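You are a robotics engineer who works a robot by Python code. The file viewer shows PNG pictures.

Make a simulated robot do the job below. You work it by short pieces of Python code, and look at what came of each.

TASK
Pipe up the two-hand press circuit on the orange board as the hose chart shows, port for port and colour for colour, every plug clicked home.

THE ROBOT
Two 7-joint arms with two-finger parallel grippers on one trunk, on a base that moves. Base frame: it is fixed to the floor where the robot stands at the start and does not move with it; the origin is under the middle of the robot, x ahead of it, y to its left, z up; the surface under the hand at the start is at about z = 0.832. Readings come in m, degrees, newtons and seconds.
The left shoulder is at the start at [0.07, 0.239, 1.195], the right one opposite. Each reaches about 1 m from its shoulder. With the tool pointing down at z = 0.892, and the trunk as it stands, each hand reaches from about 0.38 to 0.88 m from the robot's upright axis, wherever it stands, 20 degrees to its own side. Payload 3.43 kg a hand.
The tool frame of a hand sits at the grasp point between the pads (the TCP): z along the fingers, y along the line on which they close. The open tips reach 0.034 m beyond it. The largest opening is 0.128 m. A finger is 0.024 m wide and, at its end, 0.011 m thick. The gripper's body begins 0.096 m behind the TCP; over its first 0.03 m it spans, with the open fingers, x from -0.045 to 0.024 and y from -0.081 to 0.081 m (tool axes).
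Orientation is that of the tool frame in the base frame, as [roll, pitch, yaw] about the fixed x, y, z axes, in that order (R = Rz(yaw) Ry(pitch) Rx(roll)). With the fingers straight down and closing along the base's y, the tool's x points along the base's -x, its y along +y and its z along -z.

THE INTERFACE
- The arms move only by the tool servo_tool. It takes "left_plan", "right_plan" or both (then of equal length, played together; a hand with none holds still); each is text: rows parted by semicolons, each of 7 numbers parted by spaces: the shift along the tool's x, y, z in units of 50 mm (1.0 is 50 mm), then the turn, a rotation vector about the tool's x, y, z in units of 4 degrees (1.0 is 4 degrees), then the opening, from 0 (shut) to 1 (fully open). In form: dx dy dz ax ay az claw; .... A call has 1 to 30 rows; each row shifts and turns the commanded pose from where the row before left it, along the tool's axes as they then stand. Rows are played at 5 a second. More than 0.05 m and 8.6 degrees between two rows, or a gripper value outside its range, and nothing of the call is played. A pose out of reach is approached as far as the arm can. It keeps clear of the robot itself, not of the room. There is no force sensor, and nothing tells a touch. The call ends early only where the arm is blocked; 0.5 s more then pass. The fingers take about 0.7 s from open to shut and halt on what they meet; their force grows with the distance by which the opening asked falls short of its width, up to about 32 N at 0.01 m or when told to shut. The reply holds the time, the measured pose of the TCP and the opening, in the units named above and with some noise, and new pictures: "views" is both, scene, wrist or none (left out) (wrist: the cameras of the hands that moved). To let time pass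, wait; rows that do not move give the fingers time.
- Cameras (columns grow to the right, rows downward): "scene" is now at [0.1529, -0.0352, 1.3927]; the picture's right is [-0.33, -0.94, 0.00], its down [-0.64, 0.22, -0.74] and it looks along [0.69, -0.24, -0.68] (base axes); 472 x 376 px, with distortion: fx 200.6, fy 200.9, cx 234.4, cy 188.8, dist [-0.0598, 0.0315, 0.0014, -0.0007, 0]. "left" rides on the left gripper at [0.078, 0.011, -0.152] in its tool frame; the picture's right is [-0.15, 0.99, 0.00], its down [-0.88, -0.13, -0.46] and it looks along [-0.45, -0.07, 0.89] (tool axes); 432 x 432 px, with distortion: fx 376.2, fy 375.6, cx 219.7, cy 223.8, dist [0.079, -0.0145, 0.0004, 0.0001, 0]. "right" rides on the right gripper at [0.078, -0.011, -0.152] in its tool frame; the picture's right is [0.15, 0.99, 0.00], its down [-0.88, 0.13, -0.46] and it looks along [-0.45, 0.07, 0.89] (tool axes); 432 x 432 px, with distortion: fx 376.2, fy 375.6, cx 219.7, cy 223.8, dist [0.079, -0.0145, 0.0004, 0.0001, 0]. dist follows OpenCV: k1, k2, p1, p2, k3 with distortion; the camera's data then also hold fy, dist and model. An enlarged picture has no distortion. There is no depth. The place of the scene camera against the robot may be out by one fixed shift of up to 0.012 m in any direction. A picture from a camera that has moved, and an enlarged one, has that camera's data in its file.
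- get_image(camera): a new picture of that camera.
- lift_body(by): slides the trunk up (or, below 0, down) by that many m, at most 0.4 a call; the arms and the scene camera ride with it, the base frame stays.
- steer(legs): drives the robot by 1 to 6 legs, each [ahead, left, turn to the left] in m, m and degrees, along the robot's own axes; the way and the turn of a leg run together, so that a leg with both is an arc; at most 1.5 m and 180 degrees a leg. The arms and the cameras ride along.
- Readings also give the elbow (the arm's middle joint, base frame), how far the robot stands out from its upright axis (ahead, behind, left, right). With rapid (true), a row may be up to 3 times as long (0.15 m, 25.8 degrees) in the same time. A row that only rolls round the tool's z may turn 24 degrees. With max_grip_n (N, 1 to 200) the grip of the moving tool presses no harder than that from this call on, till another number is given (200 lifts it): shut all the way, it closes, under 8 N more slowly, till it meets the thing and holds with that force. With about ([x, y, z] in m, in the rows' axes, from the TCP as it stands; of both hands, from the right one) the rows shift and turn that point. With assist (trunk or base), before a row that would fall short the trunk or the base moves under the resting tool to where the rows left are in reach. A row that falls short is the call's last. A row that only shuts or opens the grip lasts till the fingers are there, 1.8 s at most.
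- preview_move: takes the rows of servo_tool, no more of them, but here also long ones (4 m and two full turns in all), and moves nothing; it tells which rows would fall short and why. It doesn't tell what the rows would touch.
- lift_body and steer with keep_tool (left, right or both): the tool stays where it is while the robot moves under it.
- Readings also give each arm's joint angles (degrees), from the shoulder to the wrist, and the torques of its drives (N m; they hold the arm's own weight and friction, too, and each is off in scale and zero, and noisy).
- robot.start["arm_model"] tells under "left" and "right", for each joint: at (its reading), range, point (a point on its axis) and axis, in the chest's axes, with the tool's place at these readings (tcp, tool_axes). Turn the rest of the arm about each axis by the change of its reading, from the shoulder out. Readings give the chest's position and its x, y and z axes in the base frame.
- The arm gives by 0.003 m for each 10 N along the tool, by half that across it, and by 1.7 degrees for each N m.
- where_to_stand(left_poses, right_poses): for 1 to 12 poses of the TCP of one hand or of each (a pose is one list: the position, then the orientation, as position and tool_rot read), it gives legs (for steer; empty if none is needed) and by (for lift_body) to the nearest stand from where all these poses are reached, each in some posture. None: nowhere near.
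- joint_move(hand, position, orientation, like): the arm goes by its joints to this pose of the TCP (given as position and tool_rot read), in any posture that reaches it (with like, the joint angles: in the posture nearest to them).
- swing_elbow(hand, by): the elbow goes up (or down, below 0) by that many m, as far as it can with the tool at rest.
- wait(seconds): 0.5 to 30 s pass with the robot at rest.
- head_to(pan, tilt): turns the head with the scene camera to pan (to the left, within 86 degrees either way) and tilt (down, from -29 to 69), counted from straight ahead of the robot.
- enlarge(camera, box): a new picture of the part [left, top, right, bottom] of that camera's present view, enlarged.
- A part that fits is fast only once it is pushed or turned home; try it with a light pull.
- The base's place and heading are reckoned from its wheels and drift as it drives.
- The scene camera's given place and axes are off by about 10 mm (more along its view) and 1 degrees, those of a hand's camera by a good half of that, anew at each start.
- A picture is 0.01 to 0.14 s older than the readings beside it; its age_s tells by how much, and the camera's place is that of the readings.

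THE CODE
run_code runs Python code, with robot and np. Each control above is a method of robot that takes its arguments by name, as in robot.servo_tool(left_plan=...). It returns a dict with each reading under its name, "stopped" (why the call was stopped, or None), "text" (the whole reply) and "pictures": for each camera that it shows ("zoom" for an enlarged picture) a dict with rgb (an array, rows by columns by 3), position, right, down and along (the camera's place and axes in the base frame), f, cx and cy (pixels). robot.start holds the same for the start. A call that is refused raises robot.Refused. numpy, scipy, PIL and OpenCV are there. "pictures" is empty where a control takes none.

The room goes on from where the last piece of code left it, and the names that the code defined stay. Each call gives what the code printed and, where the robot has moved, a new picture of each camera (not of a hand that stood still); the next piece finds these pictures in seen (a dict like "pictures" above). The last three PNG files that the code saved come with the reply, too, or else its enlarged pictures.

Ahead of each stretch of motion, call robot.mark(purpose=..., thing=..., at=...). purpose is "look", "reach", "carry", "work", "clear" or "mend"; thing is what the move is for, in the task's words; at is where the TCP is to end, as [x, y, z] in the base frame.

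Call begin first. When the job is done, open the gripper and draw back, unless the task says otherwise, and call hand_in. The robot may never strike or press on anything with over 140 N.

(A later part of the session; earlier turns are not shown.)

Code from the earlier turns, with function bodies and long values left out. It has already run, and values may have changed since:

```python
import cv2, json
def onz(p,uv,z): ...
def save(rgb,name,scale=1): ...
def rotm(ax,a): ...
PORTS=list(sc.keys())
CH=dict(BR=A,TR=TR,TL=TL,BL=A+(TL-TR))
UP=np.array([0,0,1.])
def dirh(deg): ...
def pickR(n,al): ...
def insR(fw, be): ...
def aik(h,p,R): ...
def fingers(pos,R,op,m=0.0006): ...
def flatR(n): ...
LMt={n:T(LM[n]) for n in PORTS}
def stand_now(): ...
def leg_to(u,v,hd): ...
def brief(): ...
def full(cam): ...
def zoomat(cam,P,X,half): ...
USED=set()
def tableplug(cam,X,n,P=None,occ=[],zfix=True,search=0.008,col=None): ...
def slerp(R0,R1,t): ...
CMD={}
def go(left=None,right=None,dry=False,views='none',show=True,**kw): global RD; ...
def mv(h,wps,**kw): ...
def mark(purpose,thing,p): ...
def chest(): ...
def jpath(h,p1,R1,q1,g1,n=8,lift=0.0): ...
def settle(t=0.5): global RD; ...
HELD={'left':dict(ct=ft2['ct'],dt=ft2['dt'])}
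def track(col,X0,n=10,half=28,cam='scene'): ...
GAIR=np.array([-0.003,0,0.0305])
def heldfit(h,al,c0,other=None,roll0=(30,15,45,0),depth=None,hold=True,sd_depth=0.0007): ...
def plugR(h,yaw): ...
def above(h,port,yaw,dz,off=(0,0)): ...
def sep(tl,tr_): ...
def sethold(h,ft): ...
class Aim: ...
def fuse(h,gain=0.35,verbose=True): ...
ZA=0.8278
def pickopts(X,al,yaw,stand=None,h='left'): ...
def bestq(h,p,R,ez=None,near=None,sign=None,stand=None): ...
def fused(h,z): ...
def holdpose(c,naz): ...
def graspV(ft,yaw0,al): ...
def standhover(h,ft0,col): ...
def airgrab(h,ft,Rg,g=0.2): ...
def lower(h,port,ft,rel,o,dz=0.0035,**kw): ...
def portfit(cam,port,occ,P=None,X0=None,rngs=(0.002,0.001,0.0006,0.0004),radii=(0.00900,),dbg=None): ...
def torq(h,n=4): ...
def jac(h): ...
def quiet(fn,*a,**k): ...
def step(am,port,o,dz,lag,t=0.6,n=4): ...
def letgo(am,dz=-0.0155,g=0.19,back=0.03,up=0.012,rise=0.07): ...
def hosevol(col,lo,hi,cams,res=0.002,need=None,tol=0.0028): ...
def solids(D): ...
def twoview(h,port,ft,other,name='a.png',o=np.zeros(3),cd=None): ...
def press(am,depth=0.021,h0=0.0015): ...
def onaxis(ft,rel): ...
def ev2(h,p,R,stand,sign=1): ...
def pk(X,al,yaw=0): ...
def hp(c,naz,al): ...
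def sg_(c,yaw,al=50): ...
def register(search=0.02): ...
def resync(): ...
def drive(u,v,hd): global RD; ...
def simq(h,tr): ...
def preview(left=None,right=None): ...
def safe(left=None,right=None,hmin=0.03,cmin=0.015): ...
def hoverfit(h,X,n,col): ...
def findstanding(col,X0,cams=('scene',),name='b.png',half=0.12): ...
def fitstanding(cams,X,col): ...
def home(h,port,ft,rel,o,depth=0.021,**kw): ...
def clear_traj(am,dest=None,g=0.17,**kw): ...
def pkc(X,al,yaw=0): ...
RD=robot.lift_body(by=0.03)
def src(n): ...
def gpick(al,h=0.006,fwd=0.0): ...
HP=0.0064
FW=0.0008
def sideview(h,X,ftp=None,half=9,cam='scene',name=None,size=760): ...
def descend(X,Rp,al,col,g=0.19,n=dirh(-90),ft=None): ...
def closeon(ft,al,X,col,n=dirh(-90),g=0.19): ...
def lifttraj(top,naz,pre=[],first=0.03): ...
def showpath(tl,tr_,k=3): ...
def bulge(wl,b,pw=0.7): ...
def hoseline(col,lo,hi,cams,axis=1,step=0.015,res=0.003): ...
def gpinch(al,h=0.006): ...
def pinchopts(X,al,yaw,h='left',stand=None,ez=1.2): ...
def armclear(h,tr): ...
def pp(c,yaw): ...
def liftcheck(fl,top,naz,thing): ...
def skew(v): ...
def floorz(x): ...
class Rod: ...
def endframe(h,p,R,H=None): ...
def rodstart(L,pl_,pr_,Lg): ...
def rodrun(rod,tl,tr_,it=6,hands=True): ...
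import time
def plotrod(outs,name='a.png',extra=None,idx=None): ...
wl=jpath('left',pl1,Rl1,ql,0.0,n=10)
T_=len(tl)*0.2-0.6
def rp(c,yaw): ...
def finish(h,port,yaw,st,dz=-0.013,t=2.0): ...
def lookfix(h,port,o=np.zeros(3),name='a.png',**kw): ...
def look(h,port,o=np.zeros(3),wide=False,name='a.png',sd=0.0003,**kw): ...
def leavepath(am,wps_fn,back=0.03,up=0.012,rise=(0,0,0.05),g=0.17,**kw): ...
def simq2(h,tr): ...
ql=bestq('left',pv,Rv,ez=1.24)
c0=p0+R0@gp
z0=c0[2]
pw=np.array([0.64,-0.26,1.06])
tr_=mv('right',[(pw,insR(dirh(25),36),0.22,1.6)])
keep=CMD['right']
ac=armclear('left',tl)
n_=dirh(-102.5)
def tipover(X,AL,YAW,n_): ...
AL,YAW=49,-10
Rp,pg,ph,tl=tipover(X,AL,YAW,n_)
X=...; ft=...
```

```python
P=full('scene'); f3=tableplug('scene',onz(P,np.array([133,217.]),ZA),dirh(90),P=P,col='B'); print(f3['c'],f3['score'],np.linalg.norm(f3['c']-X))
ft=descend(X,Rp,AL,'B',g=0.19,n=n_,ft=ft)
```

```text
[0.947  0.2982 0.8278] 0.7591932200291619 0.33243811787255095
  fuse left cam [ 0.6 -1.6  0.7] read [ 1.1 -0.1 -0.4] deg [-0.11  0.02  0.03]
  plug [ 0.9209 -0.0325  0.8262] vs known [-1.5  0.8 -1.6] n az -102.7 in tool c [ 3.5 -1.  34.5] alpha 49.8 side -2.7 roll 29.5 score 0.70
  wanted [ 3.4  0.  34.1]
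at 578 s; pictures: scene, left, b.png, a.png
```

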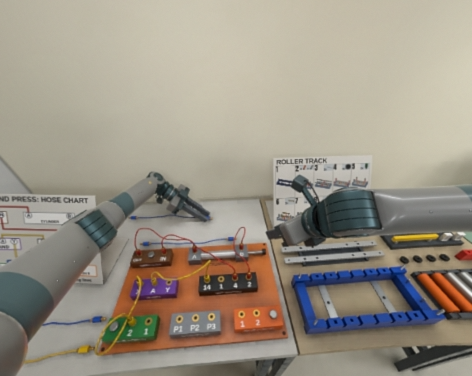

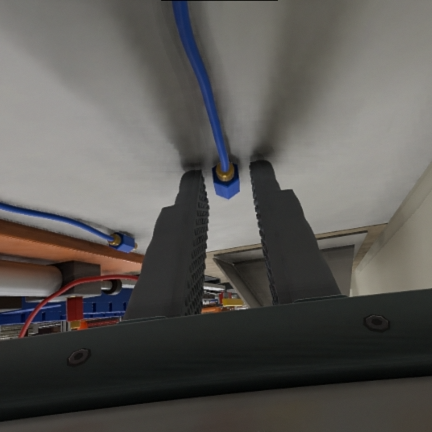

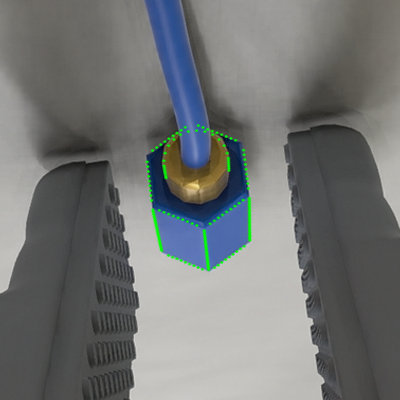

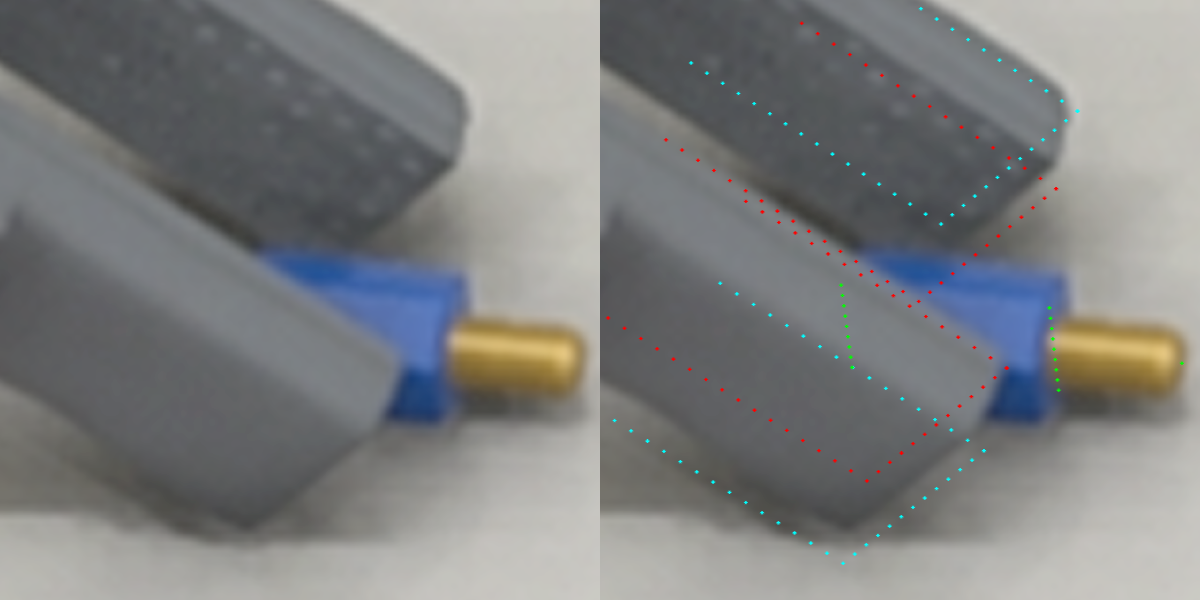

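```python
fl=closeon(ft,AL,X,'B',n=n_)
top=[0.93,-0.11,1.1315]; okk=False
if 0.0138<RD['left_opening']<0.0147: okk=liftcheck(fl,top,-76,'blue hose (supply P2 to valve 1)'); print(okk)
if okk:
    tl=lifttraj(top,-76,first=0)
    if safe(left=tl,cmin=0.012):
        go(left=tl); settle(1.0); print(RD['left_opening'])
        X=findstanding('B',np.array([0.92,-0.03,0.845]),half=0.09)
        fs=fitstanding(['scene'],X,'B'); save(fs['ims'][0],'a.png')
```

```text
shift [-1.  -0.1 -0.3]
left c [ 3.1 -0.  34.1] alpha 50.4 side 0.4 roll 30.8 score 0.62 nose [-12.2   0.1  52.5] op 0.0143
left c [ 3.  -0.1 34.1] alpha 50.1 side 0.4 roll 30.5 score 0.65 nose [-12.3   0.1  52.5] op 0.0143
True
  hand-hand min 0.282 at 10; chart/wall [0.023 0.373] [0 0]
  sim left ok True clear 0.017 end q [71, 42, -55, 83, -83, 65, 150] elbow [0.64 0.31 1.2 ] max dq 8
  preview 25 rows: every row is in reach
  left at [ 0.9255 -0.0868  1.1559] err mm [ 1.4 -0.4  0.3] deg [-0.05  0.02 -0.01] op 0.0143 q [72, 43, -56, 84, -83, 64, 151] elb [0.64 0.31 1.2 ]
0.0143
  blobs [[0.85, -0.009, 0.845], [0.788, -0.13, 0.845]]
  standing [ 0.8881 -0.0495  0.8447] d [-0.209  0.025 -0.978] tilt 12.1 scores [np.float64(0.77), np.float64(0.67), np.float64(0.7), np.float64(0.71), np.float64(0.7)]
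at 590 s; pictures: scene, left, b.png, a.png
```

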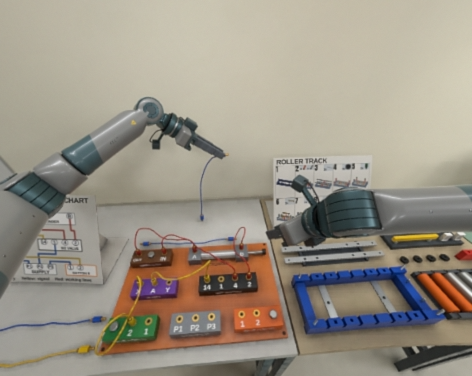

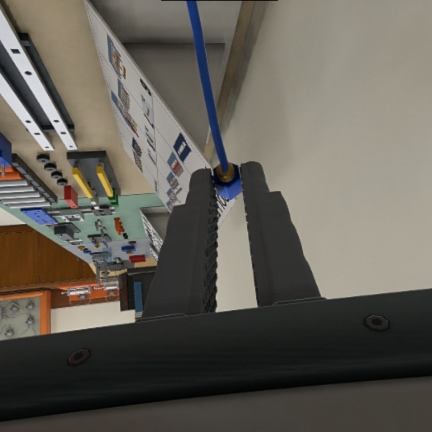

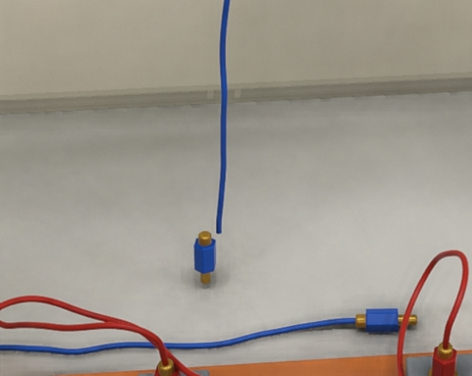

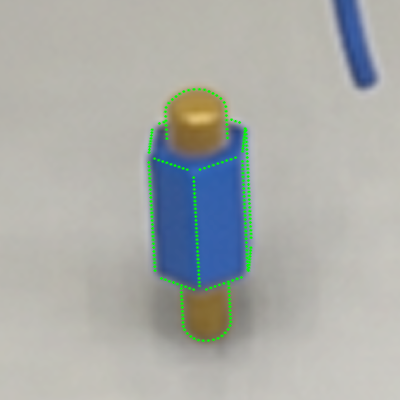

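```python
mid,amp,z=track('B',np.array([0.90,-0.035,0.845]),n=6); save(z['rgb'],'a.png')
```

```text
t 592.6 mid [ 0.9076 -0.013   0.845 ] amp mm [0.3 0.1 0. ]
at 593 s; pictures: scene, a.png
```

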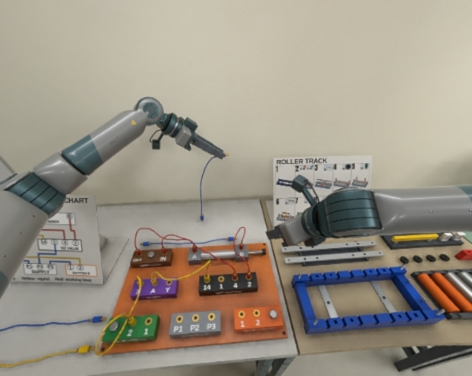

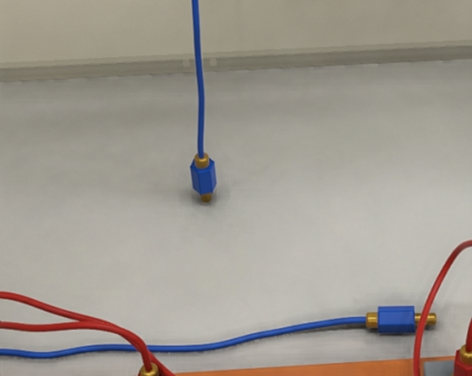

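```python
fs=fitstanding(['scene'],mid,'B'); save(fs['ims'][0],'a.png')
XB1=np.array([0.8017,-0.1305,ZA]); XB3=np.array([0.5397,0.2761,ZA]); XY3=np.array([0.4714,0.2762,ZA])
jobs={'P2':('left',[above('left','P2',y,-0.013) for y in (-40,-25)]),'V1':('right',[above('right','V1',y,-0.013) for y in (5,18)]),
 'P3':('left',[above('left','P3',y,-0.013) for y in (-20,-5)]),'R1':('right',[above('right','R1',y,-0.013) for y in (15,35,50)]),
 'B1':('left',[pk(XB1,47,-10)]),'gB1':('right',[sg_([0.86,-0.1,0.845],y) for y in (5,30)]),
 'Y':('left',[above('left','Y',y,-0.013) for y in (-20,-5)]),'R2':('right',[above('right','R2',y,-0.013) for y in (15,35,50)]),
 'L1':('left',[above('left','L1',y,-0.013) for y in (-20,-5)]),'P1':('right',[above('right','P1',y,-0.013) for y in (5,20)]),
 'B3':('left',[pk(XB3,50,0)]),'Y3':('left',[pk(XY3,50,0)]),'g3':('right',[sg_([0.55,0.33,0.845],y) for y in (35,65)])}
def evstand(st,names=None): return {k:max(ev2(h,p,R,st)[0] for p,R in ps) for k,(h,ps) in jobs.items() if names is None or k in names}
t0_=time.time(); e=evstand((-0.06,0.02,4,1.26)); print({k:round(v) for k,v in e.items()},time.time()-t0_)
res=[]
for u in (-0.02,0.02,0.06):
    for v in (-0.12,-0.05,0.02):
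        for hd in (-20,-10,0):
            for cz in (1.24,1.30):
                e=evstand((u,v,hd,cz),['P2','V1','P3','R1','B1','gB1']); res.append((min(e.values()),(u,v,hd,cz),e))
res.sort(key=lambda r:-r[0])
for r in res[:10]: print(round(r[0],1),r[1],{k:round(v) for k,v in r[2].items()})
```

```text
standing [ 0.9122 -0.012   0.8451] d [ 0.053  0.028 -0.998] tilt 3.4 scores [np.float64(0.71), np.float64(0.72), np.float64(0.72), np.float64(0.72), np.float64(0.73)]
{'P2': 22, 'V1': 20, 'P3': 24, 'R1': 20, 'B1': -99, 'gB1': 34, 'Y': 26, 'R2': 21, 'L1': 18, 'P1': 21, 'B3': 24, 'Y3': 24, 'g3': 23} 0.07851886749267578
5.4 (0.06, 0.02, -10, 1.3) {'P2': 5, 'V1': 13, 'P3': 16, 'R1': 14, 'B1': 13, 'gB1': 39}
0.0 (0.06, -0.05, 0, 1.24) {'P2': 0, 'V1': 16, 'P3': 7, 'R1': 1, 'B1': 8, 'gB1': 40}
-0.9 (-0.02, 0.02, -20, 1.24) {'P2': 2, 'V1': 28, 'P3': 12, 'R1': 29, 'B1': -1, 'gB1': -1}
-4.2 (0.02, -0.12, -10, 1.3) {'P2': 4, 'V1': 21, 'P3': 5, 'R1': 21, 'B1': -4, 'gB1': 18}
-5.0 (0.02, 0.02, -10, 1.24) {'P2': 4, 'V1': 22, 'P3': 14, 'R1': 15, 'B1': -5, 'gB1': 36}
-8.4 (0.06, -0.12, 0, 1.3) {'P2': 4, 'V1': 21, 'P3': 6, 'R1': 9, 'B1': -8, 'gB1': 38}
-99 (-0.02, -0.12, -20, 1.24) {'P2': -99, 'V1': 21, 'P3': -99, 'R1': 30, 'B1': 15, 'gB1': -99}
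-99 (-0.02, -0.12, -20, 1.3) {'P2': 4, 'V1': 20, 'P3': 3, 'R1': 32, 'B1': -10, 'gB1': -99}
-99 (-0.02, -0.12, -10, 1.24) {'P2': 3, 'V1': 27, 'P3': 4, 'R1': 23, 'B1': -99, 'gB1': 7}
-99 (-0.02, -0.12, -10, 1.3) {'P2': 9, 'V1': 23, 'P3': 9, 'R1': 27, 'B1': -99, 'gB1': -99}
at 593 s; pictures: a.png
```

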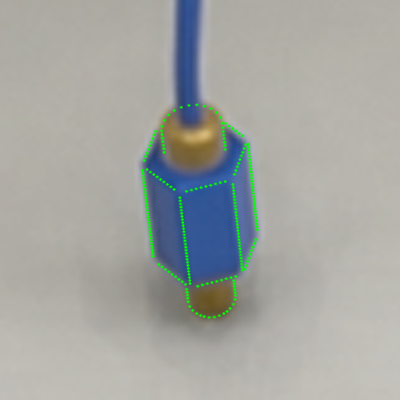

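```python
res=[]
for u in (0.0,0.02,0.04,0.06,0.08):
    for v in (-0.02,0.02,0.06,0.10):
        for hd in (-15,-10,-5,0,5):
            es={cz:evstand((u,v,hd,cz),['P2','V1','P3','R1','B1','gB1']) for cz in (1.22,1.29,1.35)}
            a=max((min(e[k] for k in ('P2','V1','P3','R1')),cz) for cz,e in es.items()); b=max((min(e['B1'],e['gB1']),cz) for cz,e in es.items()); c=max((min(e.values()),cz) for cz,e in es.items())
            res.append((min(a[0],b[0]),c[0],(u,v,hd),a,b,c))
res.sort(key=lambda r:-r[0])
for r in res[:8]: print(r[2],np.round(r[3],2),np.round(r[4],2),np.round(r[5],2))
res.sort(key=lambda r:-r[1])
for r in res[:6]: print(r[2],np.round(r[5],2),{k:round(v) for k,v in evstand(r[2]+(r[5][1],)).items()})
save(fs['ims'][0],'a.png')
```

```text
(0.06, 0.1, -10) [13.18  1.29] [14.45  1.22] [7.46 1.22]
(0.04, 0.1, -15) [12.03  1.29] [16.15  1.22] [6.23 1.22]
(0.08, 0.1, -10) [11.54  1.29] [24.41  1.22] [11.08  1.29]
(0.08, 0.1, -5) [10.48  1.29] [12.46  1.22] [4.49 1.22]
(0.04, 0.06, -10) [10.38  1.29] [10.71  1.22] [4.45 1.22]
(0.06, 0.1, -15) [10.36  1.29] [25.59  1.22] [10.36  1.29]
(0.02, 0.06, -15) [9.39 1.29] [12.26  1.22] [3.39 1.22]
(0.08, 0.1, -15) [9.   1.35] [23.09  1.29] [8.85 1.29]
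(0.08, 0.1, -10) [11.08  1.29] {'P2': 12, 'V1': 13, 'P3': 19, 'R1': 13, 'B1': 11, 'gB1': 40, 'Y': 17, 'R2': 16, 'L1': 2, 'P1': 8, 'B3': 13, 'Y3': 10, 'g3': 21}
(0.06, 0.1, -15) [10.36  1.29] {'P2': 10, 'V1': 16, 'P3': 18, 'R1': 19, 'B1': 13, 'gB1': 38, 'Y': 16, 'R2': 22, 'L1': 1, 'P1': 13, 'B3': 17, 'Y3': 13, 'g3': 16}
(0.08, 0.1, -15) [8.85 1.29] {'P2': 9, 'V1': 14, 'P3': 16, 'R1': 16, 'B1': 23, 'gB1': 40, 'Y': 13, 'R2': 19, 'L1': -99, 'P1': 10, 'B3': 16, 'Y3': 13, 'g3': 17}
(0.04, 0.06, -15) [7.48 1.29] {'P2': 7, 'V1': 16, 'P3': 19, 'R1': 20, 'B1': 9, 'gB1': 32, 'Y': 14, 'R2': 22, 'L1': -99, 'P1': 17, 'B3': 24, 'Y3': 18, 'g3': 10}
(0.06, 0.1, -10) [7.46 1.22] {'P2': 7, 'V1': 15, 'P3': 15, 'R1': 10, 'B1': 14, 'gB1': 40, 'Y': 14, 'R2': 13, 'L1': -99, 'P1': 4, 'B3': 1, 'Y3': -3, 'g3': 20}
(0.06, 0.06, -10) [7.22 1.29] {'P2': 8, 'V1': 12, 'P3': 17, 'R1': 14, 'B1': 7, 'gB1': 40, 'Y': 15, 'R2': 16, 'L1': 0, 'P1': 13, 'B3': 24, 'Y3': 24, 'g3': 15}
at 593 s; pictures: a.png
```

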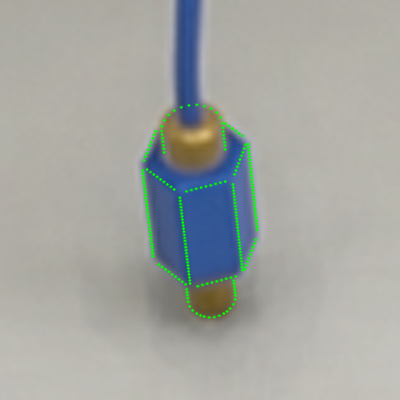

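```python
for y0 in (-5,25):
    Rg=graspV(fs,y0,50); pg=fs['c']-Rg@GAIR; print(ev2('right',pg,Rg,stand_now()))
Rg=graspV(fs,15,50); pg=fs['c']-Rg@GAIR; ph=pg-Rg[:,2]*0.022
p0,R0=CMD['right']
tr_=mv('right',[(np.array([0.75,-0.13,1.02]),slerp(R0,Rg,0.6),0.22),(ph-Rg[:,2]*0.06+UP*0.02,Rg,0.22),(ph,Rg,0.2,0.7)],v=0.18)
if safe(right=tr_):
    mark('reach','other plug of the blue hose',pg); go(right=tr_); settle(); fuse('right',0.5)
    ft=standhover('right',fs,'B'); save(ft['im'],'a.png')
```

```text
grasp yaw 16.3 tool z [ 0.66  0.2  -0.73]
(np.float64(12.500562276146127), array([  64.7734,  -10.4994,  -91.7364,   58.5235, -148.3778,   49.9423,   57.2394]))
  grasp yaw 16.3 tool z [ 0.66  0.2  -0.73]
(np.float64(12.500562276146127), array([  64.7734,  -10.4994,  -91.7364,   58.5235, -148.3778,   49.9423,   57.2394]))
  grasp yaw 16.3 tool z [ 0.66  0.2  -0.73]
  hand-hand min 0.063 at 10; chart/wall [0.063 0.131] [ 0 15]
  sim right ok True clear 0.127 end q [70, -8, -100, 65, -145, 50, 66] elbow [ 0.55 -0.34  1.15] max dq 7
  preview 16 rows: every row is in reach
  right at [ 0.8794 -0.0214  0.8834] err mm [-0.4  0.6 -1.9] deg [-0.09 -0.19 -0.06] op 0.0264 q [71, -7, -100, 68, -146, 52, 68] elb [ 0.55 -0.35  1.15]
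  fuse right cam [-0.3  0.6 -1.9] read [ 1.8 -1.5 -1.8] deg [-0.11 -0.19 -0.07]
  plug [ 0.9113 -0.0115  0.8451] d [ 0.0383  0.0218 -0.999 ] in tool c [-3.1 -1.2 51.2] alpha 49.0 side 0.0 roll 57.1 score 0.67
at 598 s; pictures: scene, right, a.png
```

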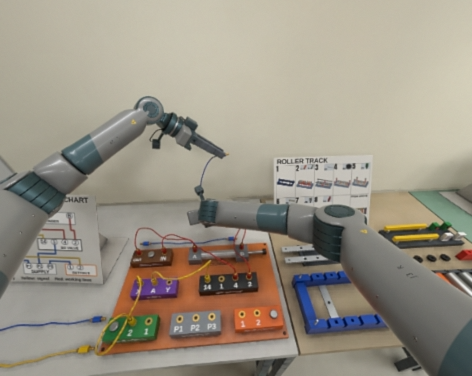

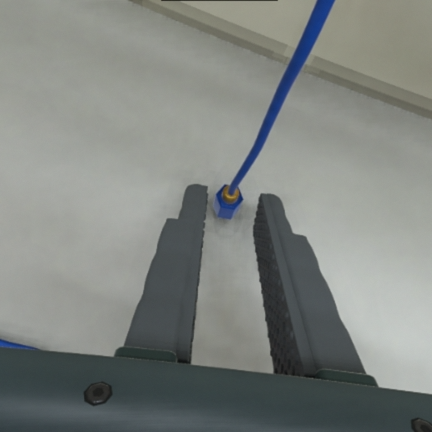

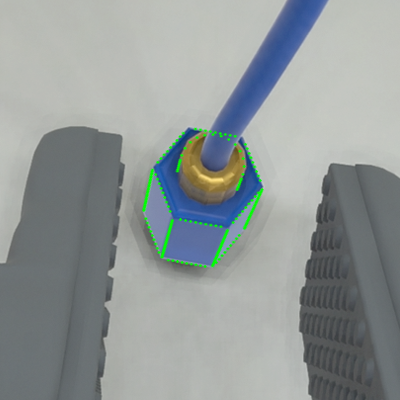

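```python
Rg=graspV(ft,15,50); fr=airgrab('right',ft,Rg); save(fr['ims'][0],'a.png')
fl=heldfit('left',HELD['left']['al'],HELD['left']['ct'],depth='keep',roll0=(30,15,45,0),sd_depth=0.0003); sethold('left',fl)
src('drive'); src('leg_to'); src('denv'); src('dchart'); print({k:v for k,v in RD.items() if 'stand' in k or 'reach' in k or 'out' in k})
```

```text
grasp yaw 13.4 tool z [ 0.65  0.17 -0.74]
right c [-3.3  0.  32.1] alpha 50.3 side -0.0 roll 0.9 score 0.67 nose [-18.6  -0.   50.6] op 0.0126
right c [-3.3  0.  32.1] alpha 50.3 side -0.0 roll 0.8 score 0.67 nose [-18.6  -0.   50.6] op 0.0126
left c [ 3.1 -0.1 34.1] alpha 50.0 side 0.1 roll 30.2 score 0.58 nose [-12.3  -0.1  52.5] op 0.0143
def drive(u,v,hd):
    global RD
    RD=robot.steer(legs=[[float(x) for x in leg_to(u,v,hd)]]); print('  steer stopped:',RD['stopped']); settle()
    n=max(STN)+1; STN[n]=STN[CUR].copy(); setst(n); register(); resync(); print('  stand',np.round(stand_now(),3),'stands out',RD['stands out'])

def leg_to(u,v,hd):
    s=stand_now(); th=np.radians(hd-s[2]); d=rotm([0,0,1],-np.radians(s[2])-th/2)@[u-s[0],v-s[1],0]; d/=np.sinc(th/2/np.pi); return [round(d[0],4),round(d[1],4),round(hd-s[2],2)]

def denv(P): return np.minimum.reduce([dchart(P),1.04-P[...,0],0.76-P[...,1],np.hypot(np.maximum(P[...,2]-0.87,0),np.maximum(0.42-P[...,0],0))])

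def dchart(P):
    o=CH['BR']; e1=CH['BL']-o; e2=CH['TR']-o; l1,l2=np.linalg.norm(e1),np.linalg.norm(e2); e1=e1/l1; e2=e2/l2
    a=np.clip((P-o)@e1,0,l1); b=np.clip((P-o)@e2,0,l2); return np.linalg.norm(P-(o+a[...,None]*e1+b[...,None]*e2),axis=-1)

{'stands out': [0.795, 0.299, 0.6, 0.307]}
at 600 s; pictures: scene, right, a.png
```

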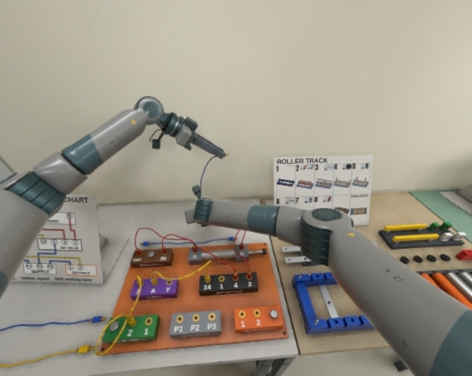

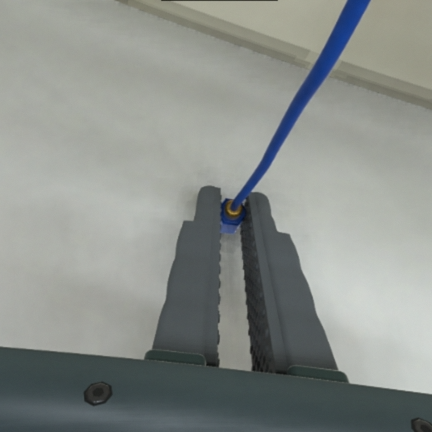

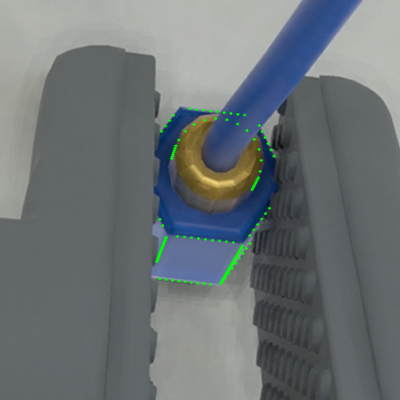

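```python
S3=(0.065,0.10,-13.0)
def lp(c,yaw,h='left'): R=plugR(h,yaw); return np.array(c)-R@HELD[h]['ct'],R,0.0
YL,YR=-35,20
pl1,Rl1,_=lp([0.64,-0.115,1.12],YL-1)
C_,c_=chest(); s=aik('left',(pl1-c_)@C_,C_.T@Rl1); s=s[(s[:,5]>0)&(s[:,8]>0.2)&(s[:,1]<110)&(s[:,9]+c_[2]>1.1)&(s[:,4]<0)]
print(np.c_[s[:,:7],100*(s[:,9]+c_[2])].round().astype(int)[::2]); print(RD['left_joint angles'])
ql=s[np.argmin(abs(s[:,9]+c_[2]-1.32)),:7]
wl=jpath('left',pl1,Rl1,ql,0.0,n=10)
tl=mv('left',bulge(wl,[0.03,0.09,0.05],pw=0.6),w=40); T_=len(tl)*0.2-0.6; p0,R0=CMD['right']; print(T_)
tr_=mv('right',[(p0+[-0.003,-0.012,0.055],R0,0,1.0),rp([0.86,-0.14,0.99],16)+(1.3,),rp([0.78,-0.25,1.06],19)+(T_*0.5-1.0,),rp([0.736,-0.29,1.08],YR-1)+(T_*0.5-1.3,)])
sep(tl,tr_); safe(tl,tr_); showpath(tl,tr_,3); save(fr['ims'][0],'a.png')
```

```text
[]
[72.0, 42.8, -55.7, 84.6, -83.2, 64.4, 151.6]
Traceback (most recent call last):
  File "code184", line 7, in <module>
    ql=s[np.argmin(abs(s[:,9]+c_[2]-1.32)),:7]
         ~~~~~~~~~^^^^^^^^^^^^^^^^^^^^^^^^
ValueError: attempt to get argmin of an empty sequence
at 600 s; pictures: none, as the robot has not moved
```

```python
def lst(h,p,R,stand=None,k=2):
    stand=stand or stand_now(); C=rotm([0,0,1],np.radians(stand[2])); c=np.array([stand[0],stand[1],stand[3]]); s=aik(h,(p-c)@C,C.T@R); sg=1 if h=='left' else -1
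    s=s[(s[:,5]>0)&(s[:,1]<112)&(s[:,2]<15)&(s[:,9]+c[2]>1.0)]; E=s[:,7:10]@C.T+c
    for r,e in list(zip(s,E))[::k]: print('    ',r[:7].round().astype(int).tolist(),e.round(2))
    return s
for c,y in (([0.64,-0.115,1.12],-36),([0.68,-0.1,1.12],-40),([0.70,-0.1,1.10],-40)):
    print(c,y); lst('left',*lp(c,y)[:2])
for y in (-25,-40):
    print('P2',y); lst('left',*above('left','P2',y,-0.013),S3+(1.29,))
print('V1'); lst('right',*above('right','V1',20,-0.013),S3+(1.29,))
```

```text
[0.64, -0.115, 1.12] -36
[0.68, -0.1, 1.12] -40
[0.7, -0.1, 1.1] -40
     [49, 30, -33, 142, -130, 113, 44] [0.61 0.24 1.06]
     [55, 37, -42, 142, -127, 105, 50] [0.62 0.28 1.1 ]
     [63, 42, -52, 142, -125, 97, 56] [0.63 0.31 1.15]
     [72, 46, -65, 142, -125, 89, 62] [0.63 0.33 1.21]
     [84, 49, -79, 142, -124, 81, 68] [0.63 0.34 1.26]
     [97, 49, -95, 142, -125, 73, 74] [0.63 0.34 1.32]
     [109, 48, -109, 142, -127, 65, 80] [0.62 0.34 1.38]
     [119, 44, -123, 142, -130, 57, 87] [0.62 0.32 1.43]
     [128, 39, -134, 142, -134, 49, 95] [0.6  0.3  1.49]
     [135, 33, -144, 142, -141, 43, 105] [0.59 0.26 1.53]
P2 -25
     [65, 15, -109, 133, -162, 102, 106] [0.57 0.31 1.1 ]
     [73, 12, -116, 133, -159, 99, 115] [0.59 0.29 1.15]
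     [80, 8, -124, 133, -156, 95, 124] [0.6  0.26 1.2 ]
     [86, 3, -130, 133, -154, 91, 133] [0.6  0.22 1.24]
     [92, -2, -136, 133, -152, 86, 142] [0.59 0.18 1.28]
     [98, -8, -142, 133, -151, 82, 151] [0.57 0.14 1.32]
     [102, -15, -147, 133, -151, 77, 160] [0.55 0.1  1.35]
P2 -40
     [79, 17, -123, 135, -164, 84, 108] [0.6  0.32 1.19]
     [86, 12, -130, 135, -164, 81, 117] [0.61 0.29 1.24]
     [92, 6, -137, 135, -164, 78, 127] [0.61 0.25 1.28]
V1
     [94, 27, -134, 122, -163, 49, 101] [ 0.42 -0.41  1.3 ]
     [87, 32, -124, 122, -159, 52, 90] [ 0.39 -0.43  1.25]
     [79, 36, -113, 122, -156, 56, 79] [ 0.37 -0.45  1.21]
     [70, 38, -101, 122, -153, 60, 69] [ 0.35 -0.46  1.16]
     [60, 39, -89, 122, -152, 64, 59] [ 0.32 -0.45  1.11]
     [51, 38, -76, 122, -152, 69, 50] [ 0.3  -0.44  1.07]
     [41, 35, -64, 122, -152, 73, 41] [ 0.27 -0.42  1.02]
at 600 s; pictures: none, as the robot has not moved
```

```python
res=[]
nm=['P2','V1','P3','R1','Y','R2','L1','P1','B3','Y3','g3']
for u in (-0.10,-0.07,-0.04):
    for v in (-0.02,0.02,0.06,0.10):
        for hd in (-12,-8,-4,0,4):
            e=evstand((u,v,hd,1.29),nm); res.append((min(e.values()),(u,v,hd),e))
res.sort(key=lambda r:-r[0])
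for r in res[:8]+[r for r in res if r[1][2]<=-8][:4]: print(round(r[0],1),r[1],{k:round(v) for k,v in r[2].items()})
save(fr['ims'][0],'a.png')
```

```text
18.9 (-0.1, 0.06, 0) {'P2': 21, 'V1': 23, 'P3': 24, 'R1': 33, 'Y': 26, 'R2': 35, 'L1': 19, 'P1': 19, 'B3': 24, 'Y3': 24, 'g3': 21}
18.1 (-0.1, 0.06, 4) {'P2': 23, 'V1': 21, 'P3': 23, 'R1': 30, 'Y': 27, 'R2': 33, 'L1': 20, 'P1': 18, 'B3': 24, 'Y3': 24, 'g3': 26}
17.4 (-0.1, 0.1, -4) {'P2': 21, 'V1': 26, 'P3': 24, 'R1': 38, 'Y': 27, 'R2': 40, 'L1': 21, 'P1': 17, 'B3': 24, 'Y3': 24, 'g3': 21}
17.4 (-0.07, 0.06, 0) {'P2': 18, 'V1': 20, 'P3': 22, 'R1': 28, 'Y': 24, 'R2': 30, 'L1': 17, 'P1': 18, 'B3': 24, 'Y3': 24, 'g3': 22}
17.4 (-0.1, 0.02, 4) {'P2': 23, 'V1': 20, 'P3': 24, 'R1': 29, 'Y': 26, 'R2': 31, 'L1': 17, 'P1': 21, 'B3': 24, 'Y3': 24, 'g3': 21}
17.1 (-0.07, 0.1, -8) {'P2': 18, 'V1': 25, 'P3': 25, 'R1': 35, 'Y': 25, 'R2': 38, 'L1': 19, 'P1': 17, 'B3': 24, 'Y3': 20, 'g3': 18}
16.9 (-0.07, 0.06, 4) {'P2': 20, 'V1': 19, 'P3': 22, 'R1': 25, 'Y': 26, 'R2': 28, 'L1': 19, 'P1': 17, 'B3': 24, 'Y3': 24, 'g3': 27}
16.5 (-0.07, 0.06, -4) {'P2': 17, 'V1': 21, 'P3': 25, 'R1': 31, 'Y': 24, 'R2': 33, 'L1': 17, 'P1': 19, 'B3': 24, 'Y3': 24, 'g3': 18}
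17.1 (-0.07, 0.1, -8) {'P2': 18, 'V1': 25, 'P3': 25, 'R1': 35, 'Y': 25, 'R2': 38, 'L1': 19, 'P1': 17, 'B3': 24, 'Y3': 20, 'g3': 18}
16.1 (-0.1, 0.1, -8) {'P2': 20, 'V1': 28, 'P3': 25, 'R1': 41, 'Y': 26, 'R2': 43, 'L1': 19, 'P1': 19, 'B3': 24, 'Y3': 23, 'g3': 16}
15.5 (-0.04, 0.1, -8) {'P2': 17, 'V1': 22, 'P3': 24, 'R1': 30, 'Y': 23, 'R2': 33, 'L1': 16, 'P1': 16, 'B3': 24, 'Y3': 18, 'g3': 20}
13.3 (-0.04, 0.1, -12) {'P2': 17, 'V1': 23, 'P3': 25, 'R1': 33, 'Y': 23, 'R2': 36, 'L1': 13, 'P1': 17, 'B3': 24, 'Y3': 20, 'g3': 15}
at 600 s; pictures: a.png
```

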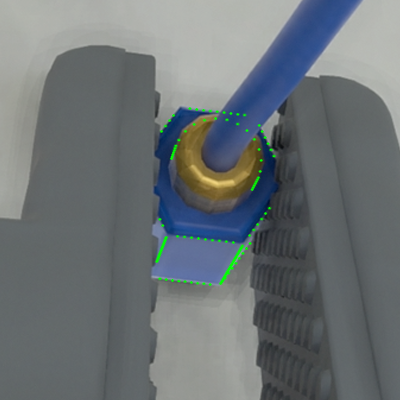

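```python
S4=(-0.07,0.08,-8.0); YL,YR=-30,20
pl1,Rl1,_=lp([0.81,-0.06,1.13],YL-6)
ql=bestq('left',pl1,Rl1,ez=1.28); print(ql.round())
wl=jpath('left',pl1,Rl1,ql,0.0,n=10)
tl=mv('left',bulge(wl,[0.01,0.05,0.04],pw=0.6),w=40); T_=len(tl)*0.2-0.6; p0,R0=CMD['right']; print(T_)
tr_=mv('right',[(p0+[-0.003,-0.012,0.05],R0,0,0.9),rp([0.87,-0.15,0.985],14)+(1.2,),rp([0.84,-0.245,1.08],YR-6)+(max(T_-2.1,1.2),)])
sep(tl,tr_); showpath(tl,tr_,3)
if safe(tl,tr_):
    mark('carry','blue hose to valve port 1 and supply P2',tr_[-1][0]); go(left=tl,right=tr_)
save(fr['ims'][0],'a.png')
```

```text
[  85.   54.  -75.  126. -117.   75.   52.]
4.000000000000001
  sep [0.3  0.3  0.3  0.29 0.28 0.27 0.26 0.24 0.23 0.22 0.21 0.21 0.2  0.2  0.19 0.19 0.19 0.19 0.19 0.19 0.19 0.19 0.19]
0 l c [ 0.93 -0.11  1.13] hose dir [-0.2  1.  -0. ] z [ 0.2 -0.7 -0.6] | r c [ 0.91 -0.01  0.85] hose dir [-0. -0.  1.] z [ 0.7  0.2 -0.7]
3 l c [ 0.92 -0.07  1.16] hose dir [-0.1  1.   0.1] z [ 0.2 -0.7 -0.7] | r c [ 0.91 -0.02  0.87] hose dir [-0. -0.  1.] z [ 0.7  0.2 -0.7]
6 l c [ 0.91 -0.05  1.17] hose dir [0.1 1.  0.3] z [ 0.2 -0.6 -0.7] | r c [ 0.9  -0.05  0.91] hose dir [-0. -0.  1.] z [ 0.6  0.2 -0.7]
9 l c [ 0.89 -0.04  1.17] hose dir [0.3 0.8 0.5] z [ 0.3 -0.6 -0.8] | r c [ 0.88 -0.11  0.95] hose dir [-0. -0.  1.] z [ 0.6  0.2 -0.8]
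12 l c [ 0.87 -0.04  1.16] hose dir [0.3 0.7 0.7] z [ 0.3 -0.5 -0.8] | r c [ 0.87 -0.16  0.99] hose dir [-0. -0.  1.] z [ 0.6  0.2 -0.8]
15 l c [ 0.85 -0.05  1.15] hose dir [0.3 0.4 0.9] z [ 0.4 -0.4 -0.8] | r c [ 0.86 -0.19  1.02] hose dir [0. 0. 1.] z [ 0.6  0.2 -0.8]
18 l c [ 0.83 -0.05  1.14] hose dir [0.2 0.2 1. ] z [ 0.5 -0.4 -0.8] | r c [ 0.85 -0.22  1.06] hose dir [0. 0. 1.] z [ 0.6  0.2 -0.8]
21 l c [ 0.81 -0.06  1.13] hose dir [0. 0. 1.] z [ 0.5 -0.4 -0.8] | r c [ 0.84 -0.24  1.08] hose dir [0. 0. 1.] z [ 0.6  0.2 -0.8]
  hand-hand min 0.037 at 7; chart/wall [0.064 0.117] [0 0]
  sim left ok True clear 0.101 end q [81, 53, -70, 126, -118, 77, 50] elbow [0.62 0.37 1.26] max dq 6
  sim right ok True clear 0.116 end q [91, 24, -92, 103, -123, 65, 59] elbow [ 0.5  -0.58  1.3 ] max dq 5
  preview 23 rows: every row is in reach
  left at [ 0.7895 -0.0449  1.1554] err mm [-0.8  0.9  1.3] deg [-0.21  0.06 -0.06] op 0.0143 q [80, 53, -69, 127, -118, 78, 51] elb [0.61 0.37 1.26]
  right at [ 0.8224 -0.2468  1.1083] err mm [-0.2  2.6  1.5] deg [ 0.23 -0.13 -0.15] op 0.0126 q [91, 24, -91, 104, -124, 66, 60] elb [ 0.51 -0.58  1.3 ]
at 605 s; pictures: scene, right, left, a.png
```

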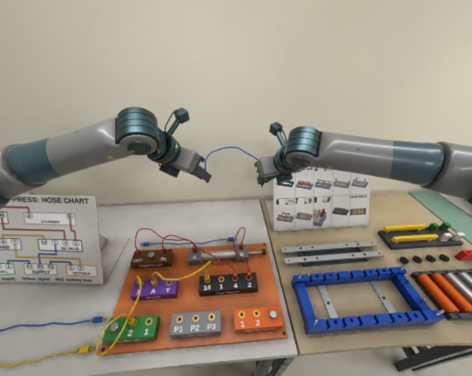

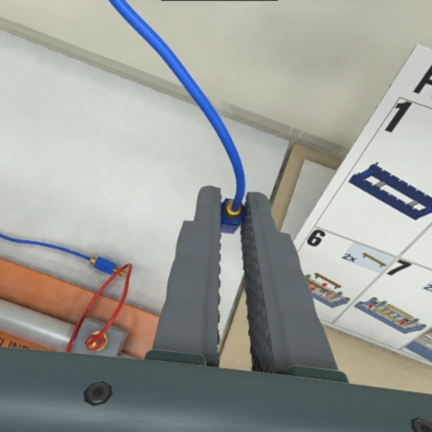

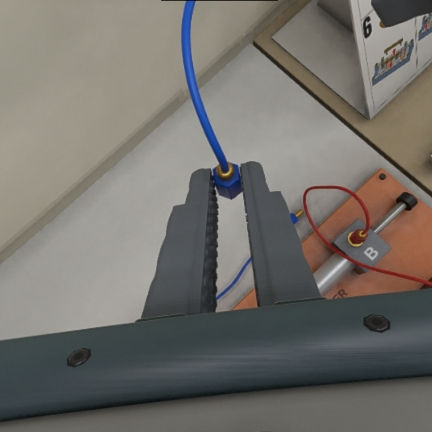

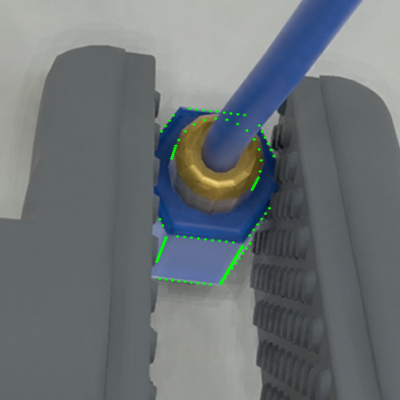

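```python
print(leg_to(*S4)); mark('carry','blue hose to valve port 1 and supply P2',np.array([0.63,0.01,1.1]))
drive(*S4); brief()
z=zoomat('scene',full('scene'),np.array([0.6,0.0,0.9]),60); save(z['rgb'],'a.png',1.6)
```

```text
[np.float64(-0.24), np.float64(0.1291), np.float64(6.16)]
  steer stopped: None
  registered on 8 rings: shift mm [-1.  -1.7] turn -0.13 residual [0.1 0.2 0.2]
  stand [-0.068  0.084 -8.537  1.293] stands out [0.737, 0.299, 0.641, 0.448]
t 608.7 stopped None stand [-0.068  0.084 -8.537  1.293]
  left [0.5722 0.1913 1.1548] z [ 0.554 -0.329 -0.765] op 0.0143 q [80, 53, -69, 127, -118, 78, 51] elb [0.36 0.59 1.26]
  right [ 0.6229 -0.0082  1.1078] z [ 0.606  0.214 -0.766] op 0.0126 q [91, 24, -91, 104, -124, 66, 60] elb [ 0.34 -0.37  1.3 ]
at 609 s; pictures: scene, right, left, a.png
```

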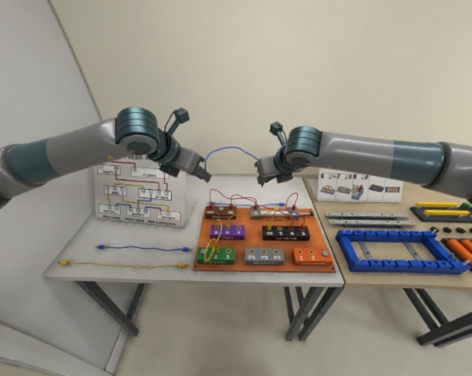

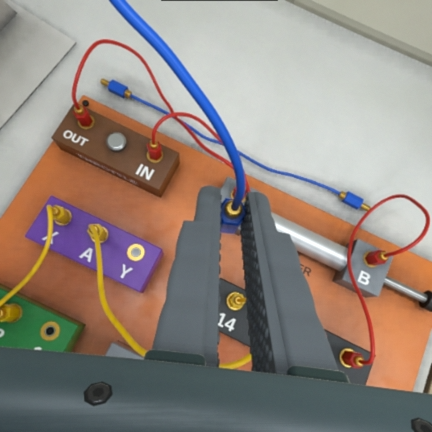

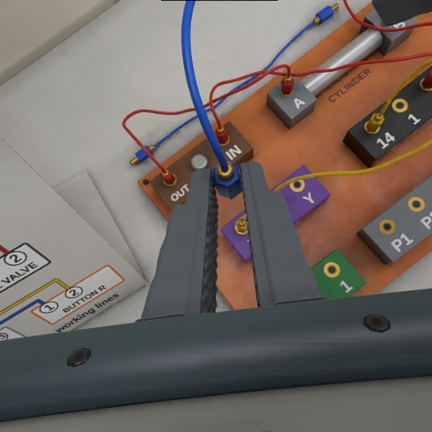

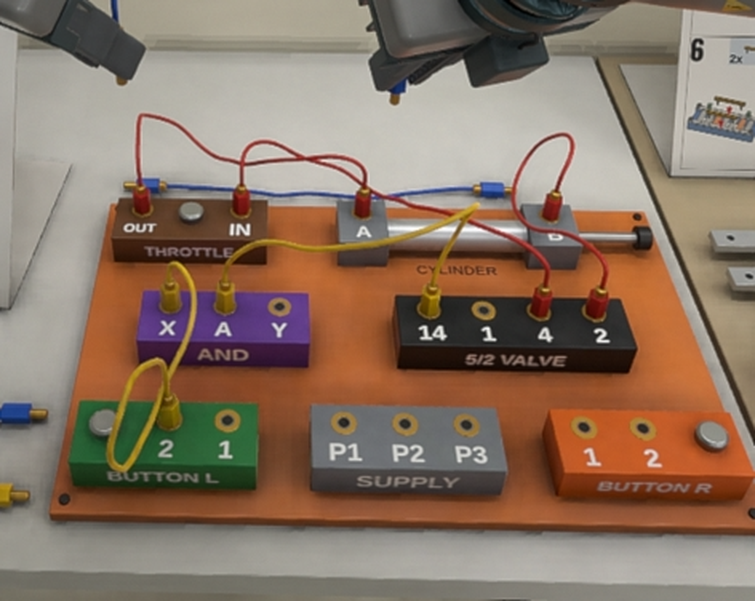

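```python
P=full('scene'); cc=(CH['BR']+CH['BL']+CH['TR']+(CH['BL']+CH['TR']-CH['BR']))/4; z=zoomat('scene',P,cc,52); save(z['rgb'],'c.png',2)
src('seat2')
GY=hosevol('Y',(0.42,-0.1,0.9),(0.66,0.23,1.06),['scene','left','right'],res=0.003,tol=0.0038,need=2); GY3=hosevol('Y',(0.42,-0.1,0.9),(0.66,0.23,1.06),['scene','left'],res=0.003,tol=0.0038)
GR=hosevol('R',(0.60,-0.22,0.83),(0.88,0.24,1.0),['scene','left','right'],res=0.003,tol=0.0042,need=3)
def plotpts(Gs,name='a.png'):
    S=1300; im=np.full((720,1400,3),255,np.uint8)
    top_=lambda x:np.c_[400-x[:,1]*S,700-(x[:,0]-0.42)*S].astype(np.int32); side=lambda x:np.c_[1080-x[:,1]*S*0.9,700-(x[:,2]-0.8)*S].astype(np.int32)
    for k in PORTS:
        for f_ in (top_,side): q=f_(LMt[k][None])[0]; cv2.circle(im,tuple(map(int,q)),8,(0,0,0),-1 if k in USED else 1)
        q=top_(LMt[k][None])[0]; cv2.putText(im,k,(int(q[0])-12,int(q[1])+26),0,0.5,(0,0,0),1)
    for uu in np.arange(0.45,0.9,0.05): y=int(700-(uu-0.42)*S); cv2.putText(im,'%.2f'%uu,(0,y),0,0.45,(0,0,0),1); cv2.line(im,(40,y),(720,y),(225,225,225))
    for zz in np.arange(0.85,1.1,0.05): y=int(700-(zz-0.8)*S); cv2.putText(im,'%.2f'%zz,(740,y),0,0.45,(0,0,0),1); cv2.line(im,(780,y),(1400,y),(225,225,225))
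    for G,c in Gs:
        for f_ in (top_,side):
            for q in f_(G): cv2.circle(im,(int(q[0]),int(q[1])),1,c,-1)
    save(im,name)
plotpts([(GY3,(200,160,0)),(GR,(220,0,0))])
```

```text
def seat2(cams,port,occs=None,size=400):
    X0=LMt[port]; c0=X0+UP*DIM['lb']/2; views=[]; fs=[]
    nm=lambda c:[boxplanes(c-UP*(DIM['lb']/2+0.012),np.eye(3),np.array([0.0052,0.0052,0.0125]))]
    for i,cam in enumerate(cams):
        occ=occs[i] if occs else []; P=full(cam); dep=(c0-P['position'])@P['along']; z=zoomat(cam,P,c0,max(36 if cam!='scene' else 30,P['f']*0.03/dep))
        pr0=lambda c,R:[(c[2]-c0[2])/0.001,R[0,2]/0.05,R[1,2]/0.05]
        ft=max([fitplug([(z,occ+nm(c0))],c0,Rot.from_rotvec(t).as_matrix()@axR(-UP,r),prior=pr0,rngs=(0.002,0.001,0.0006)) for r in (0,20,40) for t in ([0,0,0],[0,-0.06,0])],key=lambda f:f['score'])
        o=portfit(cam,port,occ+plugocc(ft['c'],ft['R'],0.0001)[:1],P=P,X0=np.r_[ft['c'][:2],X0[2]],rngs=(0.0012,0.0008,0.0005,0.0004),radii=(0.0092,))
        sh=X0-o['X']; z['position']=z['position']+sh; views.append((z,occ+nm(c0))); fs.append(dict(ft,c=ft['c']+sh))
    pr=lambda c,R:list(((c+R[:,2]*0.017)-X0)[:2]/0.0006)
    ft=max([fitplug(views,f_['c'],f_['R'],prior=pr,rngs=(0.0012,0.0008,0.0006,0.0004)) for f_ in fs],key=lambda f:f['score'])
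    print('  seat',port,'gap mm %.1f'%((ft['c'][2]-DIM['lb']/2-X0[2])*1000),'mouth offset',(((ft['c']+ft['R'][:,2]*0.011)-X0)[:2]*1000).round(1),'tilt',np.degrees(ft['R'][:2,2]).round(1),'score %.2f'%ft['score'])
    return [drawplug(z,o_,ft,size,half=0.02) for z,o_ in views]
at 609 s; pictures: c.png, a.png
```

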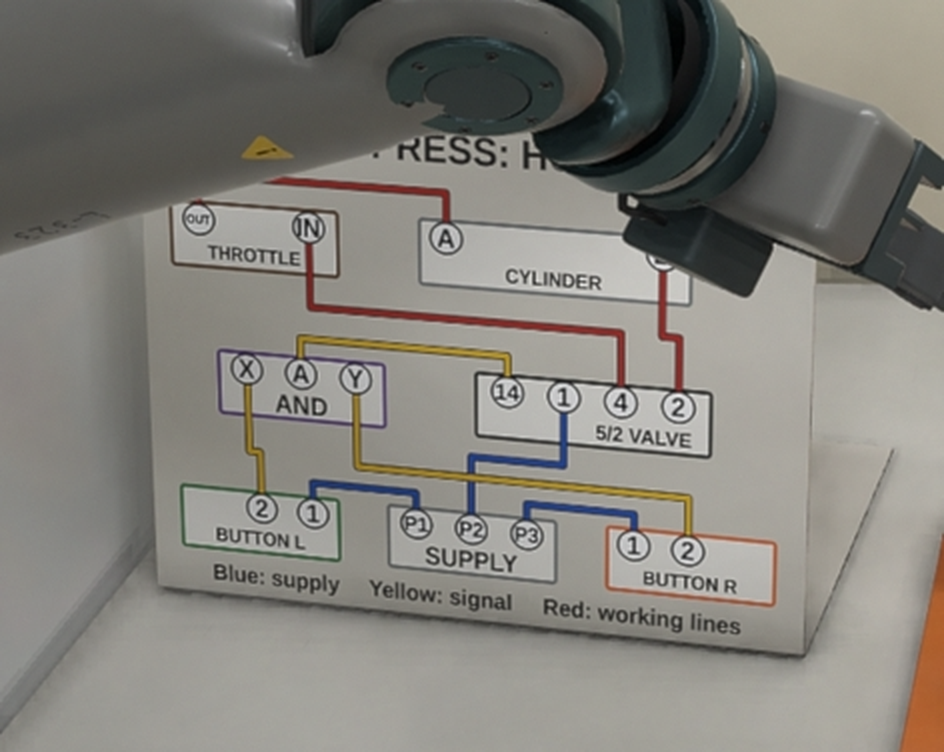

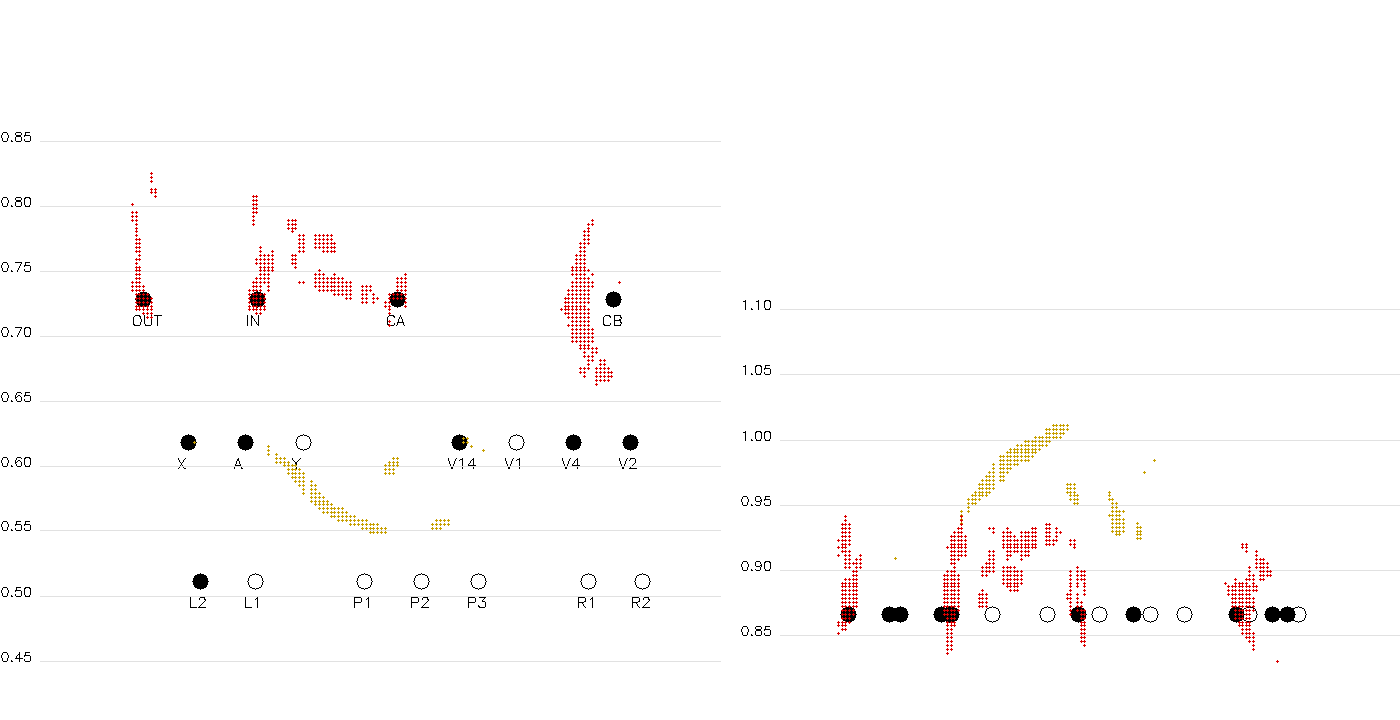

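```python
YL,YR=-28,21
pr,Rr=above('right','V1',YR,0.02)
tr_=mv('right',[(above('right','V1',YR,0.185,(0.0,-0.02))[0],Rr,0,1.0),(above('right','V1',YR,0.08,(-0.018,-0.014))[0],Rr,0,0.9),(pr+[-0.004,-0.003,0.015],Rr,0,0.6),(pr,Rr,0,0.4)],smooth=0.5)
tl=mv('left',[lp([0.52,0.09,1.11],YL)+(1.1,),lp([0.495,0.055,1.0],YL)+(1.5,)],smooth=0.5)
sep(tl,tr_)
if safe(tl,tr_):
    mark('carry','blue plug to valve port 1',pr); go(left=tl,right=tr_); settle(); fuse('right',0.5); fuse('left',0.5)
    ft,rel,o=look('right','V1')
```

```text
sep [0.19 0.2  0.21 0.21 0.22 0.23 0.23 0.22 0.22 0.22 0.22 0.21 0.21 0.21 0.21 0.21 0.21]
  hand-hand min 0.089 at 16; chart/wall [0.22  0.314] [0 0]
  sim left ok True clear 0.101 end q [69, 33, -83, 135, -145, 90, 76] elbow [0.41 0.46 1.16] max dq 4
  sim right ok True clear 0.188 end q [75, 34, -97, 103, -139, 52, 56] elbow [ 0.28 -0.43  1.19] max dq 3
  preview 17 rows: every row is in reach
  left at [0.4724 0.0645 1.0232] err mm [-1.1 -1.8 -1. ] deg [ 0.12  0.06 -0.1 ] op 0.0143 q [69, 33, -83, 136, -145, 91, 77] elb [0.41 0.46 1.16]
  right at [ 0.5999 -0.0985  0.9368] err mm [-1.5 -2.6  0.2] deg [ 0.15  0.09 -0.12] op 0.0126 q [75, 35, -96, 105, -139, 53, 57] elb [ 0.28 -0.43  1.19]
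  fuse right cam [-1.3 -0.6 -0.7] read [-0.5 -1.8 -0.2] deg [ 0.15  0.12 -0.05]
  fuse left cam [-0.9 -0.2 -0.7] read [-0.8 -0.2 -0.9] deg [ 0.07  0.01 -0.07]
   right c [-3.3 -0.  32.2] alpha 49.5 side -0.4 roll 1.6 score 0.68 op 0.0126
   rings [('V1', 0.24, 0.92)] res [0. 0.] sd [0.51 0.23 2.  ]
   board [-0.4  1.   0. ] NOSE rel port mm [-1.4  -1.4  19.23] axis tilt [-1.   0.2]
at 613 s; pictures: scene, right, left, a.png
```

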